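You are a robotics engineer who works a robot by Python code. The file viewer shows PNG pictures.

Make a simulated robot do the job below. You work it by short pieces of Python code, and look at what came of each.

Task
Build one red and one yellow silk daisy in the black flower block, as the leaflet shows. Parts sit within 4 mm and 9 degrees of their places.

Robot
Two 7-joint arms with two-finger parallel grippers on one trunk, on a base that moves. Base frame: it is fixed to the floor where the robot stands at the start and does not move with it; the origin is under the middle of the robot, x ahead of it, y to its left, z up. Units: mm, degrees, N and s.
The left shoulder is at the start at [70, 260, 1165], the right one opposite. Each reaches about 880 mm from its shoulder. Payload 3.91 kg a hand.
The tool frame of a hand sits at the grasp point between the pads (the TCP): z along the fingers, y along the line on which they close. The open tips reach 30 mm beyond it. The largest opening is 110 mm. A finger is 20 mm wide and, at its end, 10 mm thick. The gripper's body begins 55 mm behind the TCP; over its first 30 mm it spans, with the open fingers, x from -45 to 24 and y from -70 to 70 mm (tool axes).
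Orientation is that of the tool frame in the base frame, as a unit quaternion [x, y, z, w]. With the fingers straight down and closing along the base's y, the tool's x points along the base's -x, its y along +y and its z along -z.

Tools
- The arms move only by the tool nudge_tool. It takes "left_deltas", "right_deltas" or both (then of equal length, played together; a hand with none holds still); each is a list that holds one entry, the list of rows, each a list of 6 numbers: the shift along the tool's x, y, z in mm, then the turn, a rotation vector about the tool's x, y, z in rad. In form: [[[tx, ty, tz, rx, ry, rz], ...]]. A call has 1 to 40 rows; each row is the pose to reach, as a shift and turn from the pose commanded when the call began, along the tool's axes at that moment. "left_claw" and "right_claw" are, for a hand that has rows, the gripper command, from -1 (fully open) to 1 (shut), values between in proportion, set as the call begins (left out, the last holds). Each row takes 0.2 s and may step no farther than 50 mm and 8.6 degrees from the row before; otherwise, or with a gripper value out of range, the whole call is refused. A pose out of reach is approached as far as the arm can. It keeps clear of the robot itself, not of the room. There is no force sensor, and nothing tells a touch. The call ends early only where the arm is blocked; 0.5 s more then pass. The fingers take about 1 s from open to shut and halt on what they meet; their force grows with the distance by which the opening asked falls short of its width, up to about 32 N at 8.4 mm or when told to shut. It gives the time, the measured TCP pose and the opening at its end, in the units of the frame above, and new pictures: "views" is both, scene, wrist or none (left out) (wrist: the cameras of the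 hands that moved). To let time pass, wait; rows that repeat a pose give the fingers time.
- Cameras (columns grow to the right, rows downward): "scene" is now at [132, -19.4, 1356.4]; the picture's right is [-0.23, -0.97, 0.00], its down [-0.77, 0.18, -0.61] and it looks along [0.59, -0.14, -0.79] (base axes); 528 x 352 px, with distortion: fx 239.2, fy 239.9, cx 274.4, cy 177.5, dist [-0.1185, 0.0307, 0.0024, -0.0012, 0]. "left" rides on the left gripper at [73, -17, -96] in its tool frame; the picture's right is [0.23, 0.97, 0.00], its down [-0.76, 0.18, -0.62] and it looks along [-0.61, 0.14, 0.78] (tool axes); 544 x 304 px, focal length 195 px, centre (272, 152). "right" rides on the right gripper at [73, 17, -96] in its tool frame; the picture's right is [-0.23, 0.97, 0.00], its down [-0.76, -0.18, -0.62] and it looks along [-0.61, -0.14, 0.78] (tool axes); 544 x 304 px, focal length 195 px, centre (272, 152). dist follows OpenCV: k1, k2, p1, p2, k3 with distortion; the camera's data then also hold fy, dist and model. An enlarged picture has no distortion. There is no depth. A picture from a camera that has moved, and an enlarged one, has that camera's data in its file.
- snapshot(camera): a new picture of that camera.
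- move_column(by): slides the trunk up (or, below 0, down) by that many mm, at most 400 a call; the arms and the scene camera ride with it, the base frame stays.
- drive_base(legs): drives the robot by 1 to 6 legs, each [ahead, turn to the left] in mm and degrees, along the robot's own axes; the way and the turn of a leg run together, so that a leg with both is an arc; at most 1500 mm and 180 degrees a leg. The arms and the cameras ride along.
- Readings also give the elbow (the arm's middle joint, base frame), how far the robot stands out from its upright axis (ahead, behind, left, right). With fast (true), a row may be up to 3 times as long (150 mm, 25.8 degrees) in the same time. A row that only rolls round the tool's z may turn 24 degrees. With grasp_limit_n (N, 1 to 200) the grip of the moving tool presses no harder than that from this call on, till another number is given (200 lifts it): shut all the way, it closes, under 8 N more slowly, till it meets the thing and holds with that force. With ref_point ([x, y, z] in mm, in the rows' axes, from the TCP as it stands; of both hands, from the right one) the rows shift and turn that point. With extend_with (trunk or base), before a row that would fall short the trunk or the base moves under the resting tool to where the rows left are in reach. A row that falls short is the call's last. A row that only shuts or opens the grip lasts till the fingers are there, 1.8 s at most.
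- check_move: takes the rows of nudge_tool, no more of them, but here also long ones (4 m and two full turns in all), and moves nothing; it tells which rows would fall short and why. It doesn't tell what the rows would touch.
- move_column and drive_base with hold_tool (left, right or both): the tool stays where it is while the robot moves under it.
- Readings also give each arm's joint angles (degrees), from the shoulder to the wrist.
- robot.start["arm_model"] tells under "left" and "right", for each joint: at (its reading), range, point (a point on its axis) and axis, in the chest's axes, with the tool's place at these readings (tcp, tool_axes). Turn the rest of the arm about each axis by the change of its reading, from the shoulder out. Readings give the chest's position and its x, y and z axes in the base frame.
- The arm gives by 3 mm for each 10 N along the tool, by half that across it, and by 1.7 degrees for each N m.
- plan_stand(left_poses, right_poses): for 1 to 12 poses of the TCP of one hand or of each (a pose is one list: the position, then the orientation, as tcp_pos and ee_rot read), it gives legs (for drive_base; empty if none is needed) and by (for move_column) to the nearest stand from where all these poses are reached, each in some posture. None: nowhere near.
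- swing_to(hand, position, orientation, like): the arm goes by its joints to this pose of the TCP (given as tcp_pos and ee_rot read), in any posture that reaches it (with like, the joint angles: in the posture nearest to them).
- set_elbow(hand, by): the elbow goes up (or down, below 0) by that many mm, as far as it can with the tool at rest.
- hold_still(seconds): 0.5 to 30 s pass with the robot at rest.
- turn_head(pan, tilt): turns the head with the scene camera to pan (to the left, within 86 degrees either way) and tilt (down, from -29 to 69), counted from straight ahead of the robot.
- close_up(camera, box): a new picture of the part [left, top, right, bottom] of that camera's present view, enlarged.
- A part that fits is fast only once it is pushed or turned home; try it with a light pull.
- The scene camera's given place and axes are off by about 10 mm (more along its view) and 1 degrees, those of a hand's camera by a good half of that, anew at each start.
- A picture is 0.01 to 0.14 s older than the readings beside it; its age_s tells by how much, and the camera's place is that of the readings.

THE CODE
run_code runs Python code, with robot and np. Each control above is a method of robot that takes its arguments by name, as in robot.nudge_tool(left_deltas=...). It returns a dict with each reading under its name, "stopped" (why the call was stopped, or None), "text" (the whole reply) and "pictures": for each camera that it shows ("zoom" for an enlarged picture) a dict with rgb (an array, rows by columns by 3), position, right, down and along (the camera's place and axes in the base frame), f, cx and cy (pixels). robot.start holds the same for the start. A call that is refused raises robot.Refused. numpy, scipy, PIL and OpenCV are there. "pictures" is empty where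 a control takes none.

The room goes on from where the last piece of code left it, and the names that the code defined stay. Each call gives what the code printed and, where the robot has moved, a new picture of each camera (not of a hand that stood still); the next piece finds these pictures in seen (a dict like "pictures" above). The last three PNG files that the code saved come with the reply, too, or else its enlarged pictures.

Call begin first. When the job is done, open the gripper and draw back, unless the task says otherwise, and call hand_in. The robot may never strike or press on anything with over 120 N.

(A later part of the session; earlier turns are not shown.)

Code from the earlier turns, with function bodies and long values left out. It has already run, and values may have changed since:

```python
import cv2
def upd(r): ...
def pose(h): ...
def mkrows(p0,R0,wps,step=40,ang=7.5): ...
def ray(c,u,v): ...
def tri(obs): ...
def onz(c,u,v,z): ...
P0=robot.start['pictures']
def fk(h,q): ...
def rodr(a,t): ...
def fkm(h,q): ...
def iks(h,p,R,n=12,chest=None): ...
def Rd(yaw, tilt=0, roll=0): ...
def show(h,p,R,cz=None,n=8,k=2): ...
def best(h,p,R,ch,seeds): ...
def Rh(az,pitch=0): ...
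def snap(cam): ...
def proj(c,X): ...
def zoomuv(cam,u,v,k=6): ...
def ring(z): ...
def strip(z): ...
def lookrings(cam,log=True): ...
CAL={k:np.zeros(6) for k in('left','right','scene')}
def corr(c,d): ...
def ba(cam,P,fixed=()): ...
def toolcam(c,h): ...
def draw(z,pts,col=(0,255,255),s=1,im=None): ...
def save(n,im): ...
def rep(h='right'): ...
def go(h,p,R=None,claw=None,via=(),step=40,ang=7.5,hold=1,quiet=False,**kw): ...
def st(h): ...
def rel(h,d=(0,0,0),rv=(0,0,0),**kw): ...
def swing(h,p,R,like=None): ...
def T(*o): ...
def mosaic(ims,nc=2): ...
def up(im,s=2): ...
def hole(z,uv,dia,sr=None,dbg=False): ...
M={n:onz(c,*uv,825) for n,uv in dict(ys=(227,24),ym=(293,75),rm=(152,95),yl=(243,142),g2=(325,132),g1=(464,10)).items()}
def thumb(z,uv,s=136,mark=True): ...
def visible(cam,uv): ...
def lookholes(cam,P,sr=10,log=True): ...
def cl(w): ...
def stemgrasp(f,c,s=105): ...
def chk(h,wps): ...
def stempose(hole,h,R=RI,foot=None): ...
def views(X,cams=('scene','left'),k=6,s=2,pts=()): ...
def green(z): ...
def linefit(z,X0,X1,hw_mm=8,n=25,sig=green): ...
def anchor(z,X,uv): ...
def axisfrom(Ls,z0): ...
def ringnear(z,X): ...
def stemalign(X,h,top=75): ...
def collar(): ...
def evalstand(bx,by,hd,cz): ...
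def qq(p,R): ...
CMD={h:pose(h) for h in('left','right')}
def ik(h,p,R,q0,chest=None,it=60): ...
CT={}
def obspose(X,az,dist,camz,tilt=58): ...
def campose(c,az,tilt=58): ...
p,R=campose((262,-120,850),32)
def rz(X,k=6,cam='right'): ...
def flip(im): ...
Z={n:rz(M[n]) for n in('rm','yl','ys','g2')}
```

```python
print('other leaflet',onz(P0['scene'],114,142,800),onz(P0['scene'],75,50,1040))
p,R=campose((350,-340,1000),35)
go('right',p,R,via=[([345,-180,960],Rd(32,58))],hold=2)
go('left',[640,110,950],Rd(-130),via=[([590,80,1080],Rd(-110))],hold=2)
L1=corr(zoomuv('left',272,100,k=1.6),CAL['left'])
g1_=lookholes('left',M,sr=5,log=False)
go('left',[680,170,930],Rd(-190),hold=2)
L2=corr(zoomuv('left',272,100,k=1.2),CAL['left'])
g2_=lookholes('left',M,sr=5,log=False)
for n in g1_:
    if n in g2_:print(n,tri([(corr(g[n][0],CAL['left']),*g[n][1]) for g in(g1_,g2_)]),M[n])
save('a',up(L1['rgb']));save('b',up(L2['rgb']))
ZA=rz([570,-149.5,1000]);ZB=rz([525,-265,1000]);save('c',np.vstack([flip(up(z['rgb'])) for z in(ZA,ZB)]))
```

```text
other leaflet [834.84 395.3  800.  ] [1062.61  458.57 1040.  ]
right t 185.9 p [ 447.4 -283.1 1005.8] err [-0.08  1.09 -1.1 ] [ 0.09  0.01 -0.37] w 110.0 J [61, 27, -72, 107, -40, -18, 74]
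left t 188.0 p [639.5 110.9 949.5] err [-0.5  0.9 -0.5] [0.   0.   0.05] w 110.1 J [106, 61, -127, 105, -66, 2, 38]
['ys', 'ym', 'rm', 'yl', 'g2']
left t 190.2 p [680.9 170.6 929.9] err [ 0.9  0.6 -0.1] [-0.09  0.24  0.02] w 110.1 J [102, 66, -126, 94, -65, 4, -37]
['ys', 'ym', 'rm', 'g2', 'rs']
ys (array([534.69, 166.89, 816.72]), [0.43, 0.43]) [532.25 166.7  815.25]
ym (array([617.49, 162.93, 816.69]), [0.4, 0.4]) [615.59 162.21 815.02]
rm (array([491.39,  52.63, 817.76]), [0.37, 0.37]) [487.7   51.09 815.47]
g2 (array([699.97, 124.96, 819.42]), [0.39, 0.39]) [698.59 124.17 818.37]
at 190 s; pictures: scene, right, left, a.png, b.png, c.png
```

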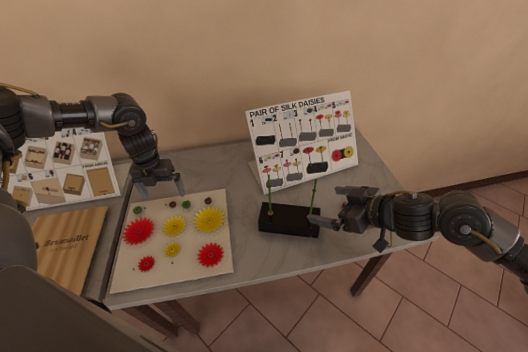

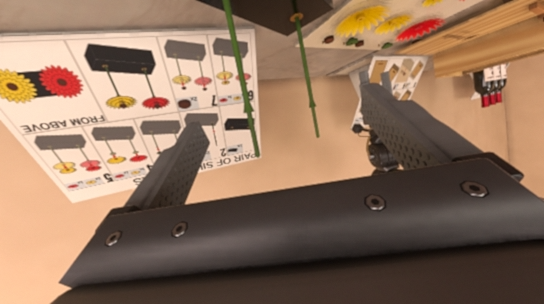

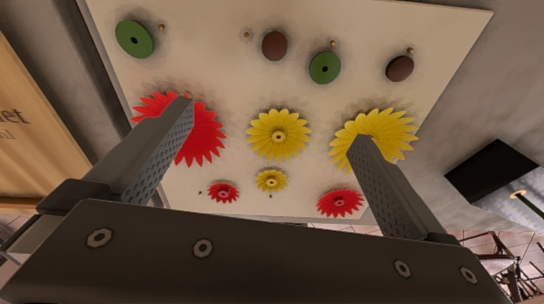

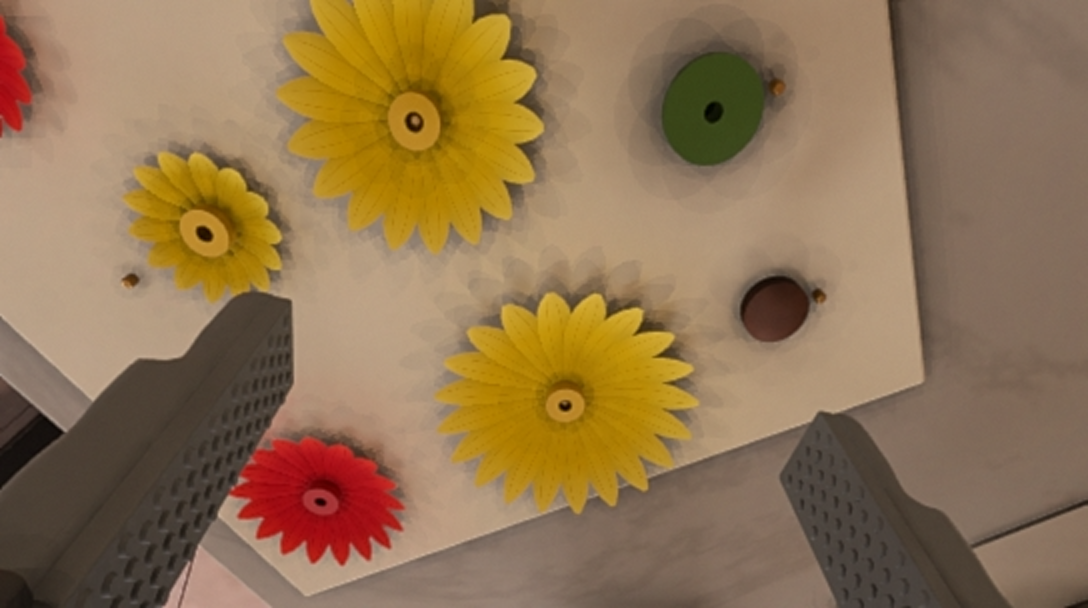

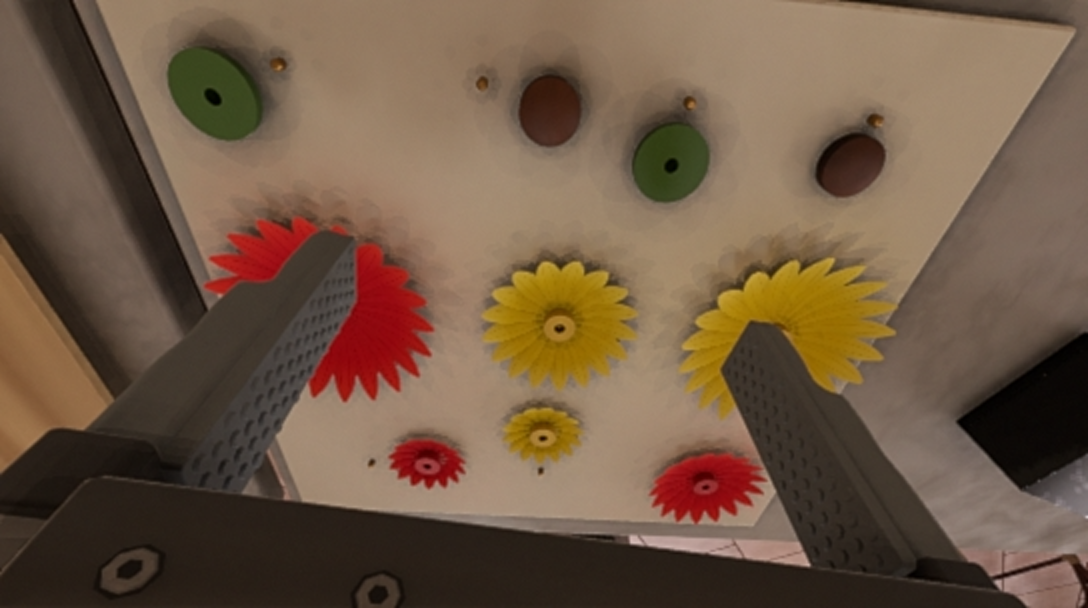

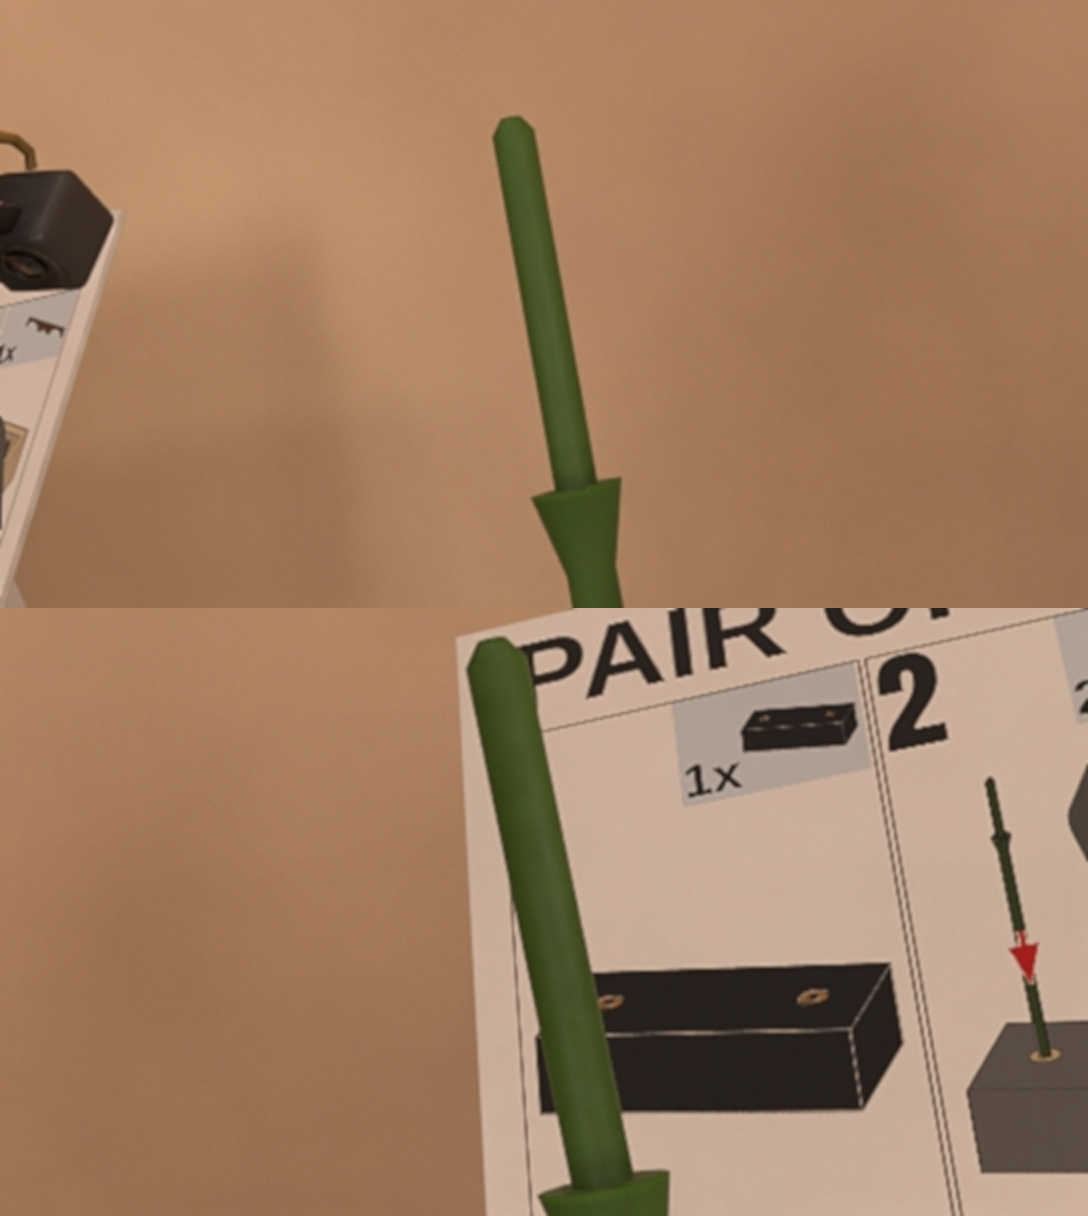

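```python
def O(c,u,v,z):return onz(c,u/2+.25,v/2+.25,z)
for n,uv,z in [('g1',(212,97),819),('pg1',(279,65),812),('pb1',(482,84),812),('b1',(550,110),815),('pg2',(690,103),812),('g2',(671,165),819),('b2',(851,166),815),('pb2',(876,120),812)]:print(n,O(L2,*uv,z))
print('b2',T((L1,775,309),(L2,851,166)),'peg',T((L1,820,297),(L2,876,120)),'corner',T((L1,923,381),(L2,1074,29)))
M['b1']=O(L2,550,110,815);M['b2']=O(L2,851,166,815)
def tcam(z,h='left'):
    o=dict(z);o.update({k:CT[h][k] for k in('position','right','down','along')});return o
def tzoom(Xt,k=6,h='left'):
    c=dict(CT[h],f=195.4,cx=272,cy=152);return tcam(zoomuv(h,*proj(c,Xt),k=k),h)
def holeintool(zt,sr=6,xy=(0,0)):
    Xt=np.array([xy[0],xy[1],zt]);z=tzoom(Xt);k=z['f']/((Xt-z['position'])@z['along'])
    e=hole(z,proj(z,Xt),6*k,sr*k)
    if e is None:return None,z
    X=onz(z,*e[0],zt);print('hole in tool',X,'dia',max(e[1])/k);return X,z
X=np.array([699.5,124.7,819])
go('left',X+[0,0,30+15],Rd(-185),claw=cl(38),step=25,hold=3)
Xt,z=holeintool(45)
save('a',draw(z,[Xt,[0,0,45]],s=2))
```

```text
g1 [714.41 297.11 819.  ]
pg1 [724.76 273.21 812.  ]
pb1 [722.78 199.99 812.  ]
b1 [716.1  174.32 815.  ]
pg2 [720.8  121.19 812.  ]
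g2 [699.98 125.25 819.  ]
b2 [702.42  50.9  815.  ]
pb2 [718.94  47.29 812.  ]
b2 (array([702.22,  50.2 , 814.22]), [0.16, 0.16]) peg (array([718.8 ,  45.98, 811.03]), [0.56, 0.56]) corner (array([750.92, -13.74, 806.51]), [0.65, 0.65])
left t 191.7 p [697.4 124.5 863.8] err [-2.1 -0.2 -0.2] [-0.11  0.   -0.16] w 38.1 J [90, 56, -124, 83, -56, 4, -31]
hole in tool [ 1.19 -0.44 45.  ] dia 5.970237191902076
at 192 s; pictures: scene, left, a.png
```

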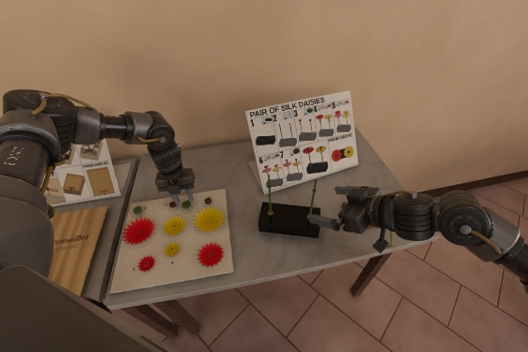

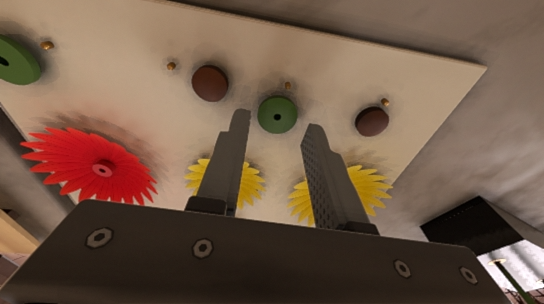

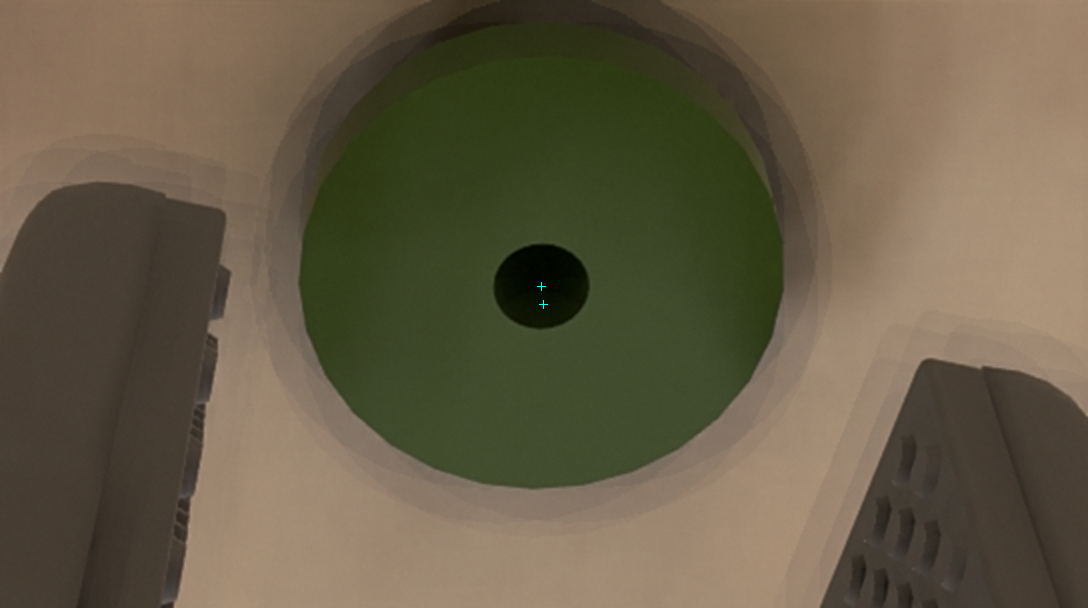

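```python
R=CMD['left'][1]
rel('left',R.apply([Xt[0],Xt[1],0]),claw=cl(42),hold=2)
rel('left',[0,0,-23.5],step=8,hold=2)
Xt,z0=holeintool(21.5)
rel('left',claw=1,hold=7,grasp_limit_n=14)
Xt,z1_=holeintool(21.5)
rel('left',[0,0,30],step=8,hold=1)
Xt,z2_=holeintool(21.5)
save('a',mosaic([z0['rgb'],z1_['rgb'],z2_['rgb']]))
```

```text
left t 192.4 p [700.  124.  864.2] err [-0.72 -1.04  0.2 ] [-0.11  0.   -0.16] w 41.9 J [90, 56, -124, 83, -56, 4, -31]
left t 193.8 p [700.8 127.  839.1] err [ 0.08  1.96 -1.4 ] [-0.11  0.   -0.16] w 41.9 J [87, 55, -124, 80, -53, 4, -32]
hole in tool [-1.5   1.92 21.5 ] dia 5.9432230689483
left t 196.4 p [701.  127.  839.5] err [ 0.28  1.96 -1.  ] [ 0.    0.11 -0.16] w 30.5 J [87, 55, -124, 80, -54, 4, -32]
hole in tool [-1.92 -0.54 21.5 ] dia 5.917650854238728
left t 197.6 p [700.3 125.  870. ] err [-0.42 -0.04 -0.5 ] [-0.11  0.   -0.16] w 30.5 J [91, 56, -123, 83, -58, 4, -32]
hole in tool [-1.92 -0.53 21.5 ] dia 5.94599533034549
at 198 s; pictures: scene, left, a.png
```

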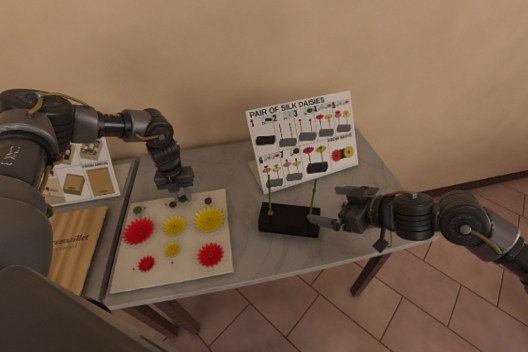

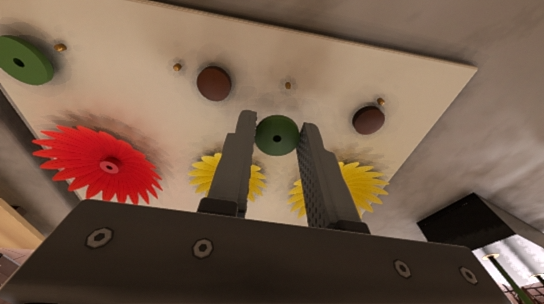

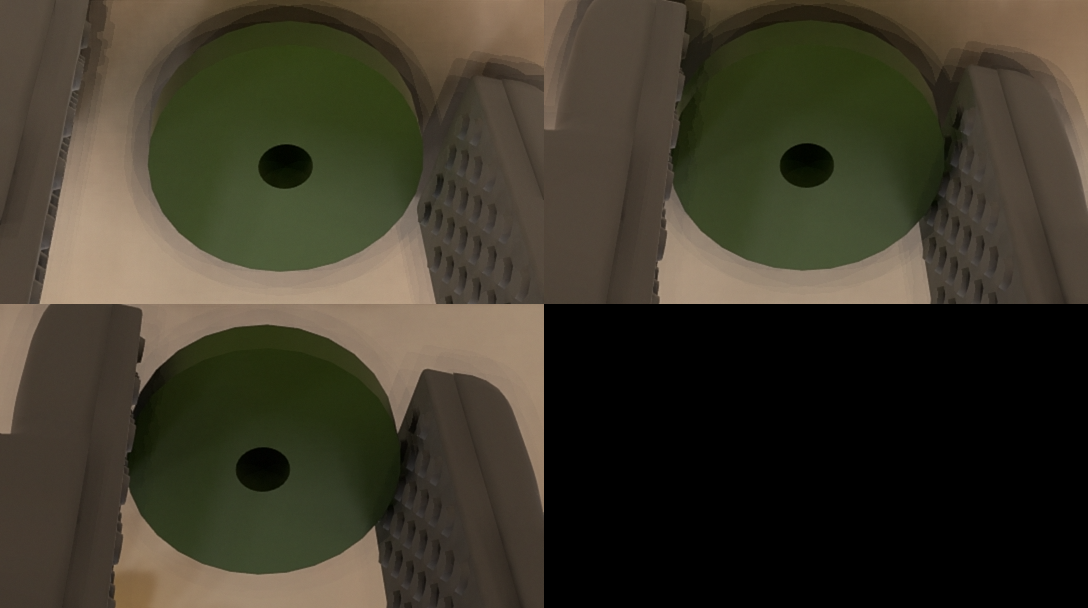

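```python
RP=Rd(-195)
go('left',[572,-148,1075],RP,via=[([680,110,1000],Rd(-185)),([630,10,1110],RP),([572,-148,1110],RP)],hold=2)
zr=rz([570,-149.5,1025]);zs_=rz([570,-149.5,1010],cam='scene');zl=rz([570,-149.5,1000],cam='left',k=4)
save('a',flip(up(zr['rgb'])));save('b',up(zs_['rgb']));save('c',up(zl['rgb']))
```

```text
left t 201.3 p [ 572.7 -150.1 1073.4] err [ 0.7 -2.1 -1.6] [0.14 0.21 0.18] w 30.5 J [115, 24, -120, 97, -68, 20, 2]
at 201 s; pictures: scene, left, a.png, b.png, c.png
```

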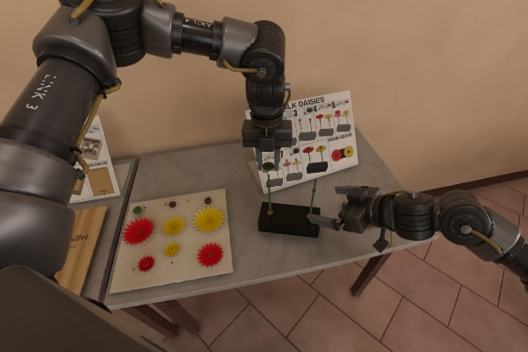

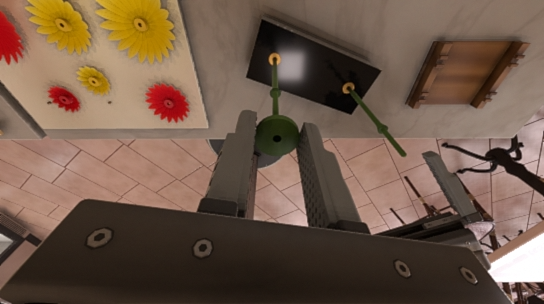

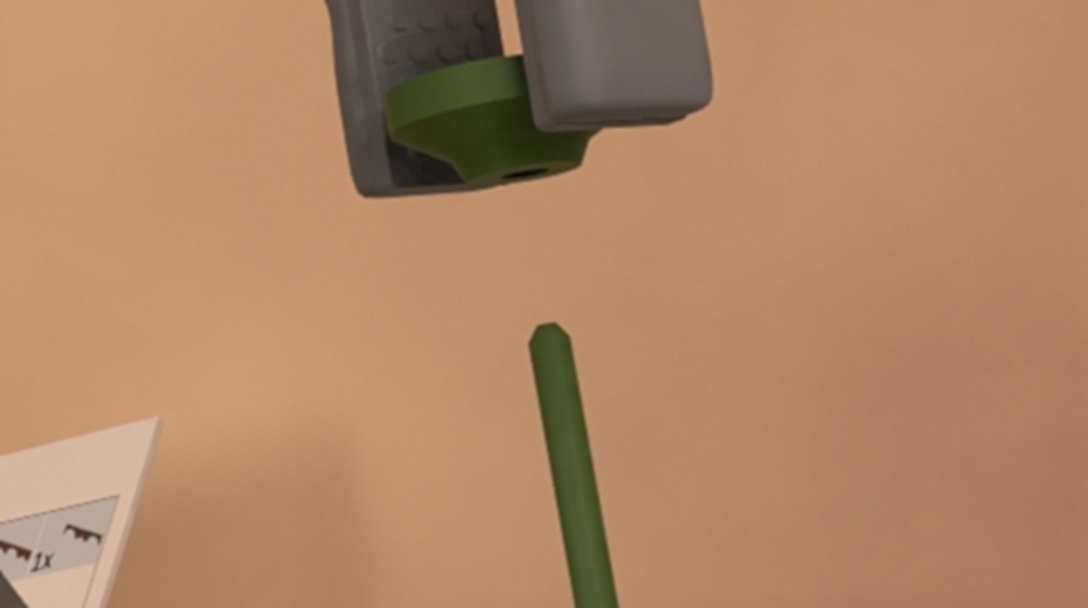

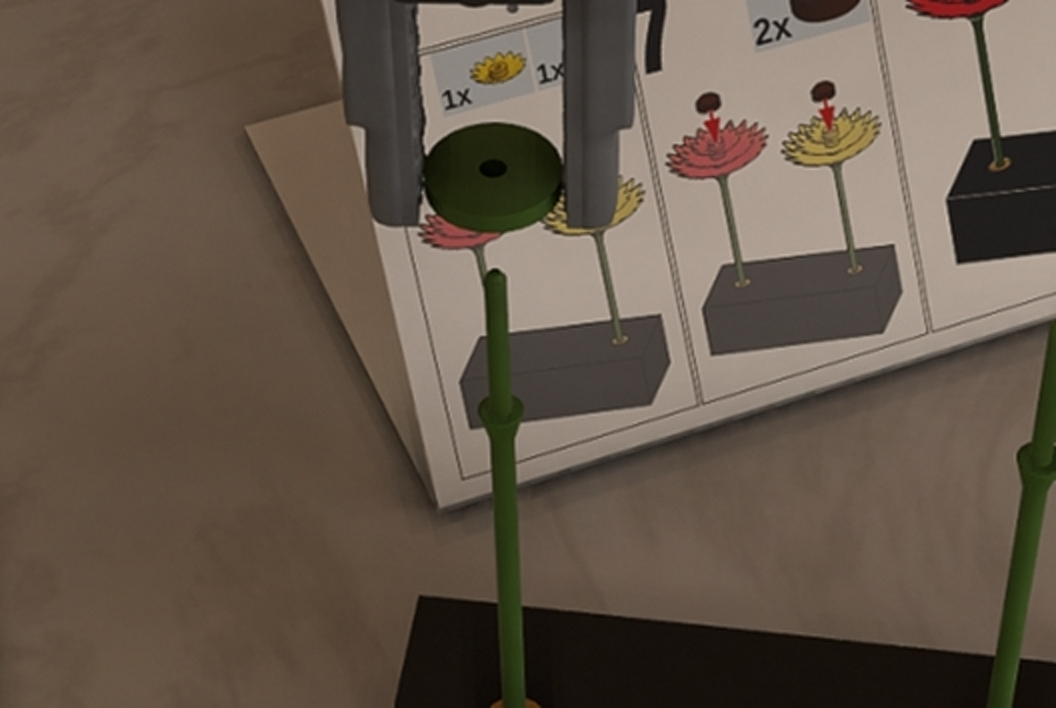

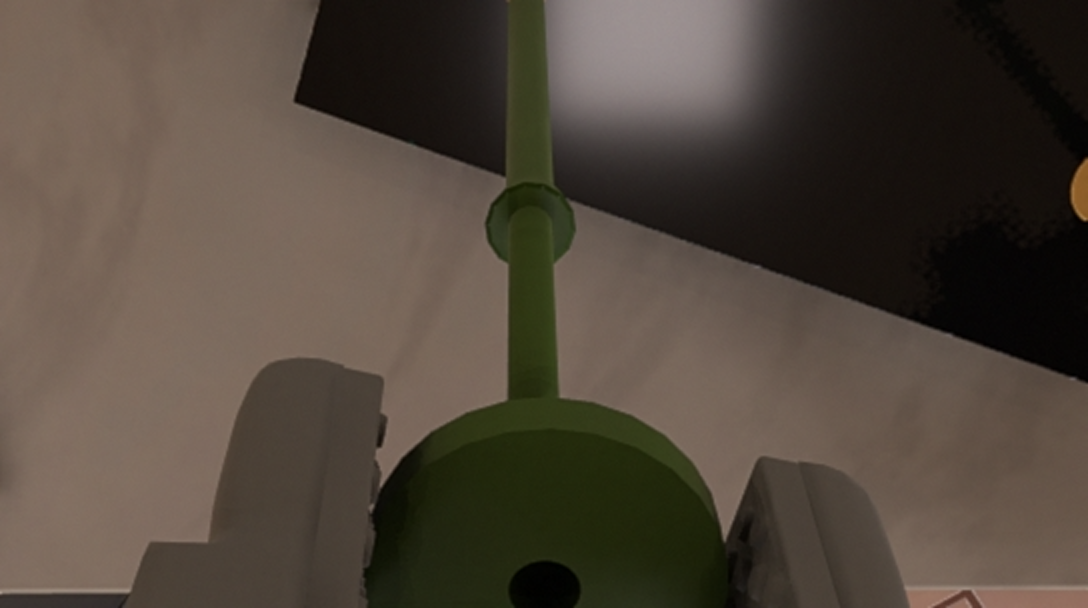

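```python
OBSP={'A':campose((305,-365,975),40),'B':campose((385,-465,975),55)}
go('right',*OBSP['A'],hold=2)
def rect(z,X,ppm=14,W=544,Hh=420):
    C=np.array(z['position']);a=np.array(X)-C;D=np.linalg.norm(a);a/=D;r=np.cross(a,[0,0,1]);r/=np.linalg.norm(r);dn=np.cross(a,r)
    f=ppm*D;K2=np.array([[f,0,W/2-.5],[0,f,Hh/2-.5],[0,0,1]]);K1=np.array([[z['f'],0,z['cx']-.5],[0,z.get('fy',z['f']),z['cy']-.5],[0,0,1]])
    Hm=K1@np.array([z['right'],z['down'],z['along']])@np.array([r,dn,a]).T@np.linalg.inv(K2)
    im=cv2.warpPerspective(z['rgb'],Hm,(W,Hh),flags=cv2.INTER_CUBIC|cv2.WARP_INVERSE_MAP)
    return dict(rgb=im,position=C,right=r,down=dn,along=a,f=f,cx=W/2,cy=Hh/2)
def drawline(im,z,L,X,col=(0,255,255)):
    N=L['N'];pts=[]
    for dz in np.arange(-60,61,3.):
        Y=np.array(X)+[0,0,dz];nh=np.array([N[0],N[1],0]);Y=Y-nh*(N@(Y-L['C']))/(nh@nh);u,v=proj(z,Y)-.5
        if abs(u)<3000 and abs(v)<3000:cv2.circle(im,(int(round(u*4)),int(round(v*4))),3,col,-1,cv2.LINE_AA,2)
def tipof(z,L,X):
    from scipy.ndimage import map_coordinates
    N=L['N'];nh=np.array([N[0],N[1],0]);G=green(z);zs=np.arange(-6,8,0.1);v=[]
    for dz in zs:
        Y=np.array(X)+[0,0,dz];Y=Y-nh*(N@(Y-L['C']))/(nh@nh);u,w=proj(z,Y)-.5;v.append(map_coordinates(G,[[w],[u]],order=1)[0])
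    v=np.array(v)>0;i=np.argmax(~v & (np.arange(len(v))>5));return X[2]+zs[i]
def darkspot(z,X,rx=7,ry=4):
    uv=proj(z,X);k=z['f']/((np.array(X)-z['position'])@z['along']);im=cv2.GaussianBlur(z['rgb'].astype(np.float32).max(2),(0,0),1.5)
    yy,xx=np.mgrid[:im.shape[0],:im.shape[1]];win=(np.abs(xx-uv[0])<rx*k)&(np.abs(yy-uv[1])<ry*k)
    a=cv2.blur(im,(int(3.5*k),3));a[~win]=999;v,u=np.unravel_index(a.argmin(),a.shape)
    side=np.mean([im[v,int(u-5*k)],im[v,min(int(u+5*k),im.shape[1]-1)]]);m=((im<(a[v,u]+side)/2)&(np.abs(xx-u)<5*k)&(np.abs(yy-v)<1.2*k)).astype(np.uint8)
    n,lab,stt,ce=cv2.connectedComponentsWithStats(m);i=lab[v,u]
    return ce[i]+.5,stt[i,2]/k,a[v,u]/side
def planeoff(z,L,uv,X):
    p,dd=ray(z,*uv);Y=p+dd*np.linalg.norm(np.array(X)-p);N=L['N'];s=np.linalg.norm(N[:2]);return N[:2]/s,N@(Y-L['C'])/s,Y
TIP={'A':np.array([571.5,-149,1020.5]),'B':np.array([526,-265,1020.5])}
def align(n,ztop=21.5,hgt=12,lo=-35,hi=-5,sclo=-150,schi=-60,cams=('right','scene','left'),tophole=True):
    X=TIP[n];p,R=CMD['left'];top=p+R.apply([0,0,ztop]);bot=top-[0,0,hgt];rows=[];ims=[]
    zr=rect(rz(X+[0,0,-3]),X+[0,0,-3],Hh=600)
    L=linefit(zr,X+[0,0,lo],X+[0,0,hi],hw_mm=7);tz=tipof(zr,L,X)
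    uv,wd,ct=darkspot(zr,np.r_[X[:2],bot[2]]);nn,o,Y=planeoff(zr,L,uv,X);rows.append((nn,o));gap=Y[2]-tz
    print('right: n',nn,'off %.2f gap %.2f tipz %.1f holew %.1f contrast %.2f'%(o,gap,tz,wd,ct),'fit',L['n'])
    im=zr['rgb'].copy();drawline(im,zr,L,X);cv2.drawMarker(im,tuple(np.round(uv-.5).astype(int).tolist()),(255,0,255),cv2.MARKER_CROSS,9,1);ims.append(im)
    if 'scene' in cams:
        z=rz(X+[0,0,-50],cam='scene',k=5.5);z=rect(z,X+[0,0,-50],ppm=4.4,Hh=600,W=400);p0=np.array([-9,-2.4,-6])
        e=hole(z,proj(z,top+SCOFF),6*4.4*1.06,9*4.4)
        L=linefit(z,X+SCOFF+[0,0,sclo],X+SCOFF+[0,0,schi],hw_mm=10,n=40);im=z['rgb'].copy()
        if L:drawline(im,z,L,X+SCOFF)
        if e is not None and L:
            nn,o,Y=planeoff(z,L,e[0],top+SCOFF);rows.append((nn,o));print('scene: n',nn,'off %.2f'%o,'fit',L['n']);cv2.drawMarker(im,tuple(np.round(e[0]-.5).astype(int).tolist()),(255,0,255),cv2.MARKER_CROSS,9,1)
        ims.append(im)
    if 'left' in cams:
        z=rz(X+[0,0,-35],cam='left',k=2.6);k=z['f']/((top-z['position'])@z['along']);e=hole(z,proj(z,top),6*k,5*k)
        L=linefit(z,X+[0,0,-155],X+[0,0,-60],hw_mm=9,n=40);im=z['rgb'].copy()
        if L:drawline(im,z,L,X)
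        if e is not None and L:
            nn,o,Y=planeoff(z,L,e[0],top);rows.append((nn,o));print('left: n',nn,'off %.2f'%o,'fit',L['n']);cv2.drawMarker(im,tuple(np.round(e[0]-.5).astype(int).tolist()),(255,0,255),cv2.MARKER_CROSS,9,1)
        ims.append(im[:,122:422])
    save('a',np.hstack([np.pad(i,((0,600-i.shape[0]),(0,0),(0,0))) for i in ims]))
    off=np.linalg.lstsq(np.array([r[0] for r in rows]),np.array([r[1] for r in rows]),rcond=None)[0] if len(rows)>1 else None
    print('OFFSET',off,'gap',round(gap,2));return off,gap
SCOFF=np.array([9,2,6.])
off,gap=align('A')
```

```text
right t 202.8 p [ 396.  -301.9  983.4] err [-1.25 -0.99  1.5 ] [ 0.24 -0.01  0.12] w 110.0 J [57, 34, -72, 111, -38, -12, 67]
right: n [-0.63  0.78] off 5.47 gap 16.16 tipz 1022.4 holew 4.8 contrast 0.62 fit 16
OFFSET None gap 16.16
at 203 s; pictures: scene, right, a.png
```

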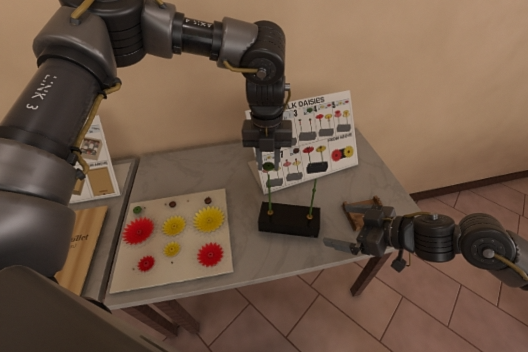

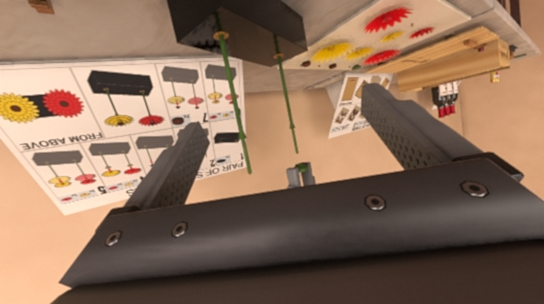

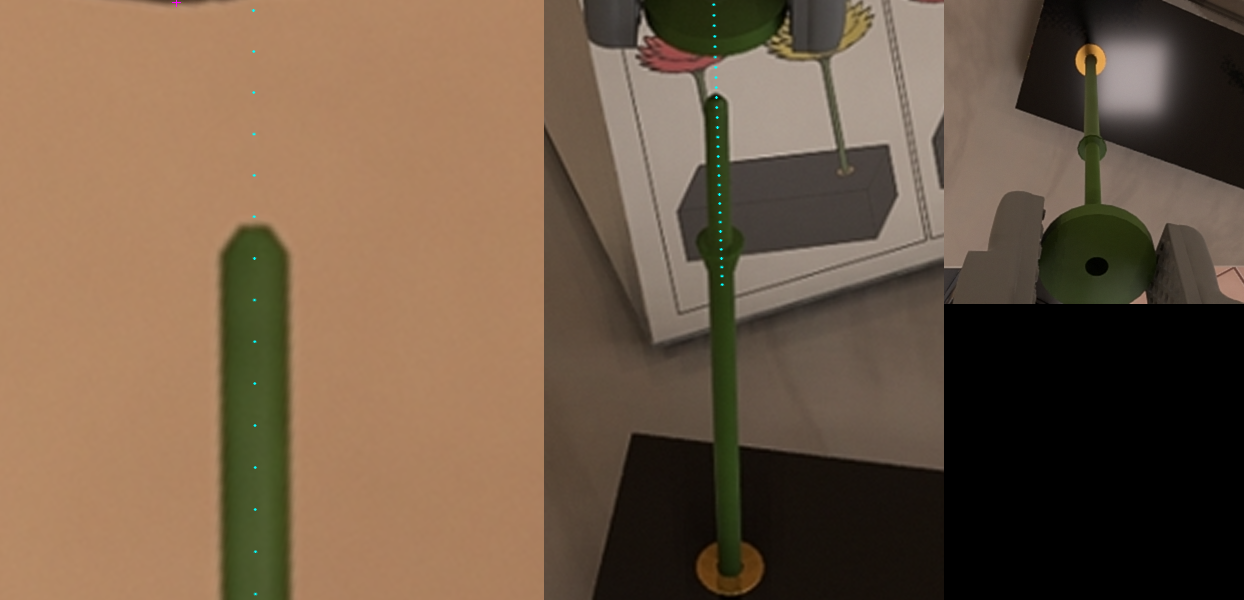

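```python
def green(z):
    im=z['rgb'].astype(float);r,g,b=im[...,0],im[...,1],im[...,2]
    return np.minimum(g-0.96*r,g-b*1.1)-3
TIP['A'][2]=TIP['B'][2]=1022
def mark(im,uv):cv2.drawMarker(im,tuple(np.round(np.array(uv)-.5).astype(int).tolist()),(255,0,255),cv2.MARKER_CROSS,9,1)
def align(n,ztop=21.5,hgt=12,lo=-25,hi=-4,sclo=-150,schi=-60,llo=-155,lhi=-60,cams=('right','scene','left'),use=None):
    X=TIP[n];p,R=CMD['left'];top=p+R.apply([0,0,ztop]);bot=top-[0,0,hgt];rows={};ims=[]
    zr=rect(rz(X),X,ppm=12,Hh=700,W=500)
    L=linefit(zr,X+[0,0,lo],X+[0,0,hi],hw_mm=8);im=zr['rgb'].copy();gap=np.nan;LAST['zr']=zr;LAST['Lr']=L
    if L:
        tz=tipof(zr,L,X);N=L['N'];nh=np.array([N[0],N[1],0]);Xc=X-nh*(N@(X-L['C']))/(nh@nh)
        uv,wd,ct=darkspot(zr,np.r_[Xc[:2],bot[2]],rx=4,ry=3);nn,o,Y=planeoff(zr,L,uv,X);rows['right']=(nn,o);gap=Y[2]-tz
        print('right: n',nn,'off %.2f gap %.2f tipz %.1f holew %.1f contrast %.2f'%(o,gap,tz,wd,ct),'fit',L['n'],'botz-cmd %.1f'%(Y[2]-bot[2]))
        drawline(im,zr,L,X);mark(im,uv)
    ims.append(im)
    if 'scene' in cams:
        z=rz(X+SCOFF+[0,0,-50],cam='scene',k=5);z=rect(z,X+SCOFF+[0,0,-50],ppm=4.4,Hh=700,W=400)
        e=hole(z,proj(z,top+SCOFF),6*4.4*1.08,7*4.4)
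        L=linefit(z,X+SCOFF+[0,0,sclo],X+SCOFF+[0,0,schi],hw_mm=10,n=40);im=z['rgb'].copy();LAST['zs']=z;LAST['Ls']=L
        if L:drawline(im,z,L,X+SCOFF)
        if e is not None and L:
            nn,o,Y=planeoff(z,L,e[0],top+SCOFF);rows['scene']=(nn,o);print('scene: n',nn,'off %.2f'%o,'fit',L['n']);mark(im,e[0])
        ims.append(im)
    if 'left' in cams:
        z=rz(X+[0,0,-35],cam='left',k=2.6);k=z['f']/((top-z['position'])@z['along']);e=hole(z,proj(z,top),6*k,5*k)
        L=linefit(z,X+[0,0,llo],X+[0,0,lhi],hw_mm=12,n=40);im=z['rgb'].copy();LAST['zl']=z;LAST['Ll']=L
        if L:drawline(im,z,L,X)
        if e is not None and L:
            nn,o,Y=planeoff(z,L,e[0],top);rows['left']=(nn,o);print('left: n',nn,'off %.2f'%o,'fit',L['n']);mark(im,e[0])
        ims.append(up(im[:,172:372]))
    save('a',np.hstack([np.pad(i,((0,700-i.shape[0]),(0,0),(0,0))) for i in ims]))
    rr=[rows[k] for k in rows if use is None or k in use]
    off=np.linalg.lstsq(np.array([r[0] for r in rr]),np.array([r[1] for r in rr]),rcond=None)[0] if len(rr)>1 and 'right' in rows else None
    print('OFFSET',off,'gap',round(gap,2));return off,gap
LAST={}
rel('left',[0,0,-13],step=6,hold=2)
off,gap=align('A')
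```

```text
left t 203.9 p [ 573.8 -149.1 1061.4] err [ 1.8 -1.1 -0.6] [0.14 0.21 0.18] w 30.5 J [113, 24, -120, 96, -68, 19, 2]
right: n [-0.63  0.78] off -1.20 gap 6.50 tipz 1022.6 holew 4.9 contrast 0.28 fit 25 botz-cmd 0.6
scene: n [0.19 0.98] off 0.09 fit 30
OFFSET [ 1.64 -0.22] gap 6.5
at 204 s; pictures: scene, left, a.png
```

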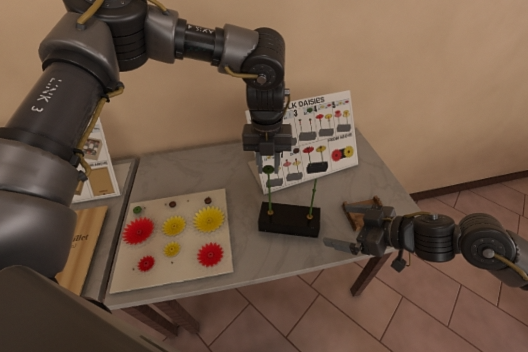

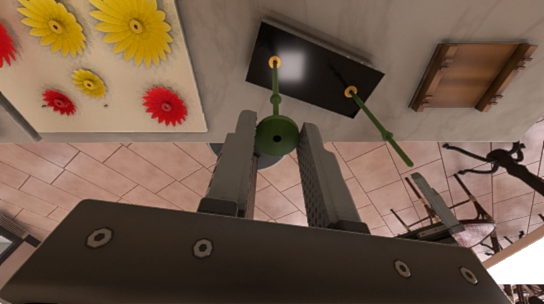

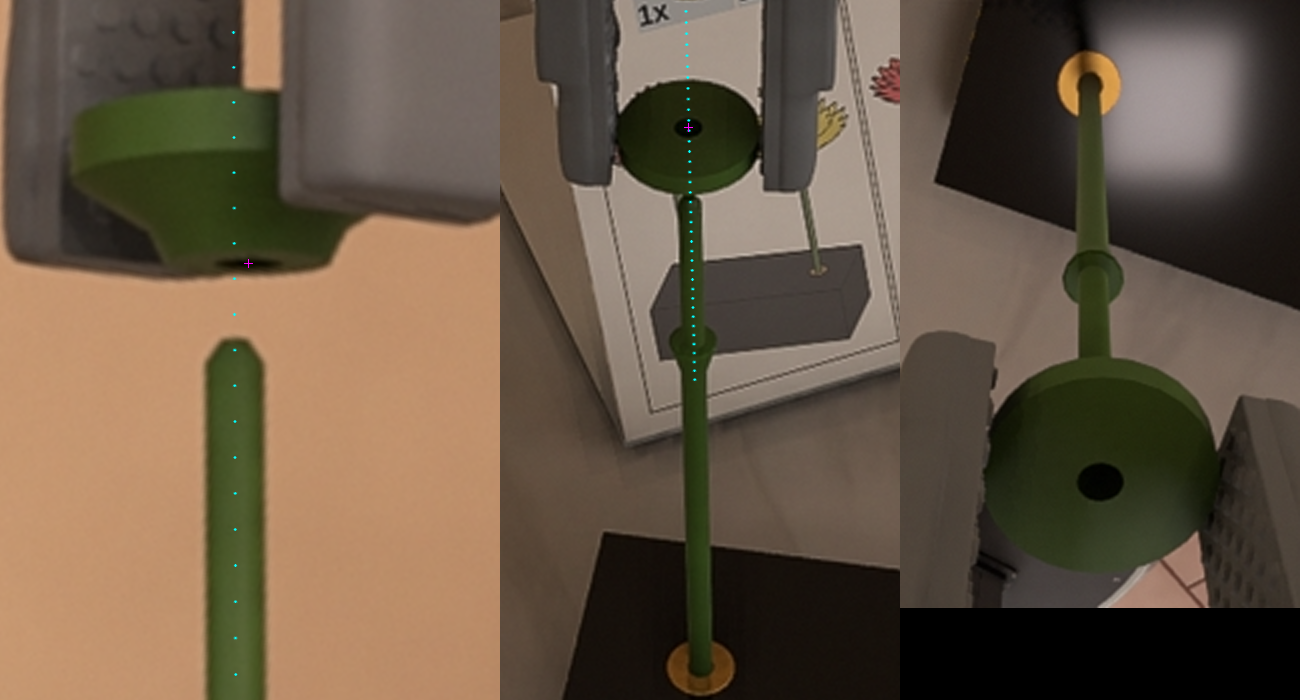

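```python
linefit.__defaults__=(8,25,green)
rel('left',[-off[0],-off[1],-4],step=3,hold=2)
off,gap=align('A')
```

```text
left t 204.8 p [ 571.4 -149.  1058.3] err [ 1.04 -1.22  0.3 ] [0.14 0.21 0.18] w 30.5 J [113, 24, -120, 97, -68, 18, 2]
right: n [-0.63  0.78] off 0.20 gap 3.06 tipz 1022.5 holew 5.0 contrast 0.32 fit 25 botz-cmd 1.1
scene: n [0.19 0.98] off 0.18 fit 34
left: n [-0.01  1.  ] off 0.11 fit 27
OFFSET [-0.1   0.16] gap 3.06
at 205 s; pictures: scene, left, a.png
```

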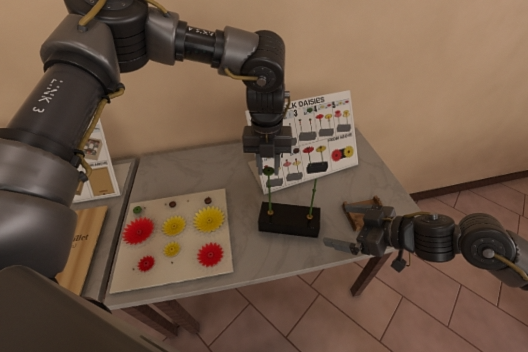

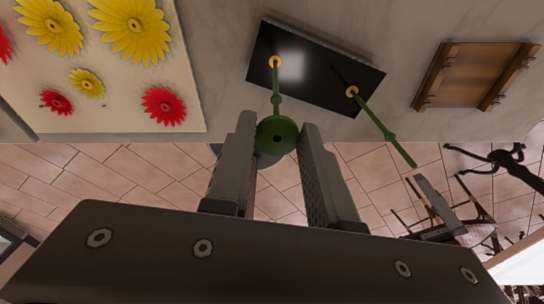

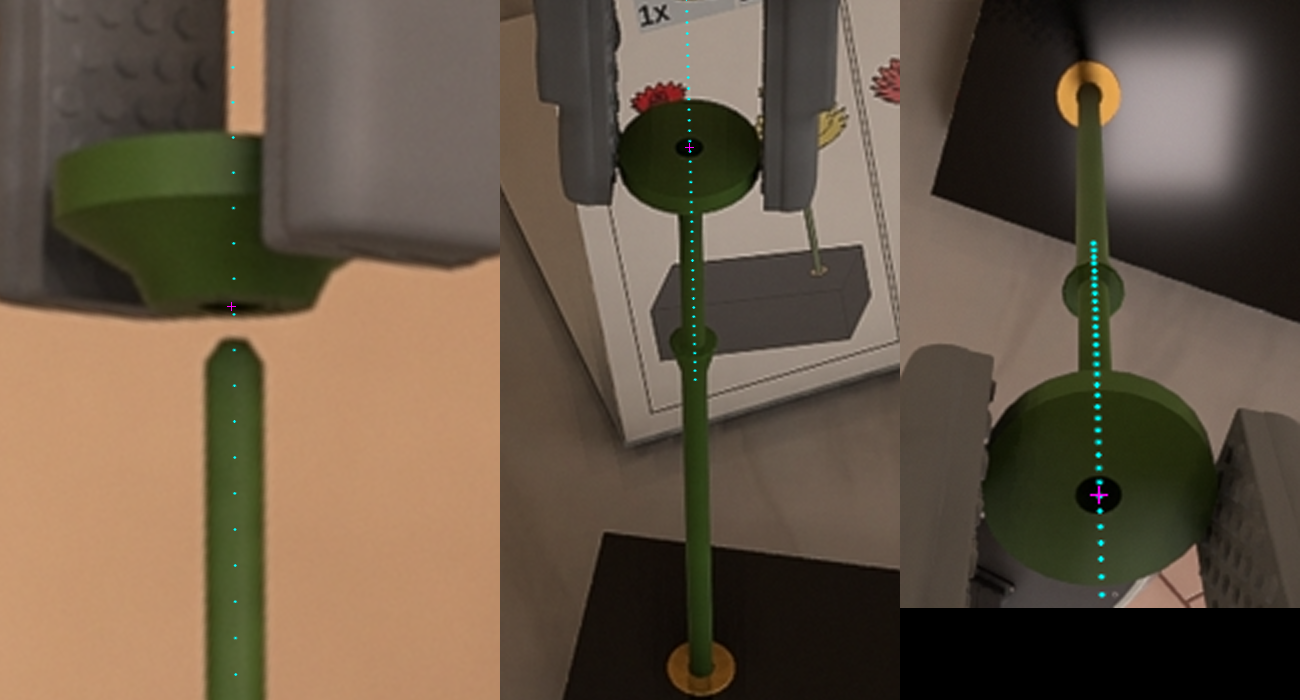

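```python
def side(n,dz=-20,ppm=7,k=4.2):
    X=TIP[n]+[0,0,dz];return rect(rz(X,k=k),X,ppm=ppm,W=400,Hh=560)['rgb']
ims=[]
for dz in (-9,-15,-20,-3):
    rel('left',[0,0,dz],step=3,hold=2);ims.append(side('A'));holeintool(21.5)
    if pose('left')[0][2]-CMD['left'][0][2]>2.5:break
save('a',np.hstack(ims))
```

```text
left t 205.9 p [ 571.7 -148.  1049.1] err [ 1.34 -0.22  0.1 ] [0.14 0.21 0.18] w 30.5 J [112, 24, -120, 97, -67, 18, 2]
hole in tool [-1.92 -0.53 21.5 ] dia 5.9323960346056905
left t 207.7 p [ 570.6 -148.4 1034.2] err [ 0.24 -0.62  0.2 ] [0.14 0.21 0.18] w 30.5 J [110, 24, -120, 97, -66, 16, 2]
left t 209.6 p [ 570.8 -147.5 1014.5] err [0.44 0.28 0.5 ] [0.14 0.21 0.18] w 30.5 J [108, 24, -121, 96, -65, 14, 2]
hole in tool [-0.97 -0.58 21.5 ] dia 8.065298169338606
left t 210.3 p [ 572.1 -147.6 1010.8] err [ 1.74  0.18 -0.2 ] [0.14 0.21 0.18] w 30.5 J [108, 24, -121, 96, -65, 14, 2]
hole in tool [-0.89 -0.55 21.5 ] dia 8.161012701687188
at 210 s; pictures: scene, left, a.png
```

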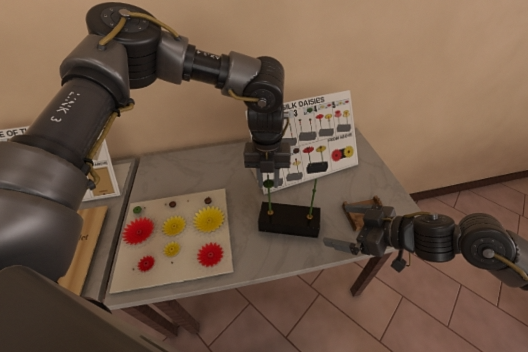

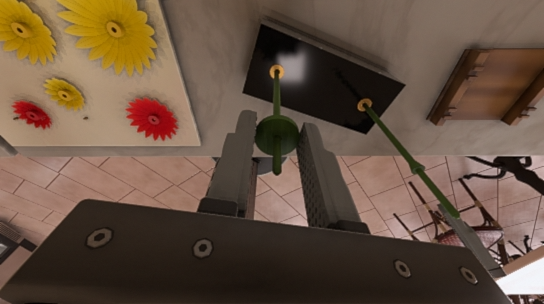

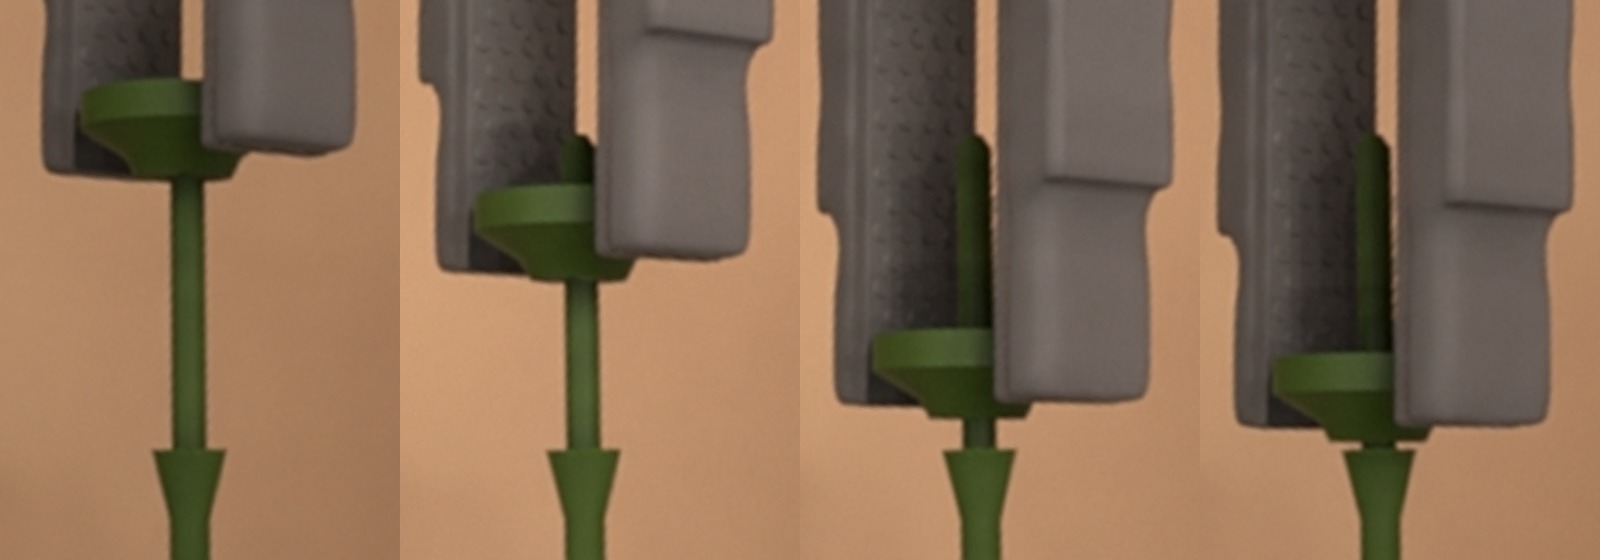

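```python
rel('left',[0,0,-3.3],step=2,hold=2);ims=[side('A')]
rel('left',[0,0,1.5],hold=1)
rel('left',claw=cl(42),hold=4);ims.append(side('A'))
rel('left',[0,0,70],step=12);ims.append(side('A'))
X=np.array([714.2,297.0,819]);RG=Rd(-265)
go('left',[690,230,980],Rd(-240),via=[([600,-100,1110],RP),([640,60,1100],RP)])
go('left',X+[0,0,45],RG,step=20,hold=2)
Xt,z=holeintool(45);ims.append(z['rgb'])
save('a',np.hstack([np.pad(i,((0,560-i.shape[0]),(0,0),(0,0))) for i in ims]))
```

```text
left t 211.2 p [ 570.2 -148.6 1010.8] err [-0.16 -0.82  3.1 ] [0.01 0.11 0.18] w 30.5 J [107, 24, -121, 96, -65, 13, 2]
left t 211.9 p [ 570.7 -148.2 1010.9] err [ 0.34 -0.42  1.7 ] [0.14 0.21 0.18] w 30.5 J [107, 24, -121, 96, -65, 14, 2]
left t 213.3 p [ 571.2 -147.4 1010. ] err [0.84 0.38 0.8 ] [ 0.11 -0.01  0.18] w 42.3 J [107, 24, -121, 96, -65, 13, 2]
left t 214.9 p [ 571.1 -146.5 1079.4] err [0.74 1.28 0.2 ] [ 0.11 -0.01  0.18] w 42.3 J [115, 24, -119, 98, -69, 20, 2]
left t 218.2 p [691.8 230.5 977.5] err [ 1.8  0.5 -2.5] [-0.1   0.06  0.16] w 42.3 J [117, 72, -134, 92, -72, 7, -96]
left t 220.7 p [714.9 297.3 865.6] err [0.7 0.3 1.6] [-0.16 -0.01  0.19] w 42.3 J [89, 73, -122, 74, -57, 8, -135]
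hole in tool [ 1.    0.04 45.  ] dia 5.984557029089976
at 221 s; pictures: scene, left, a.png
```

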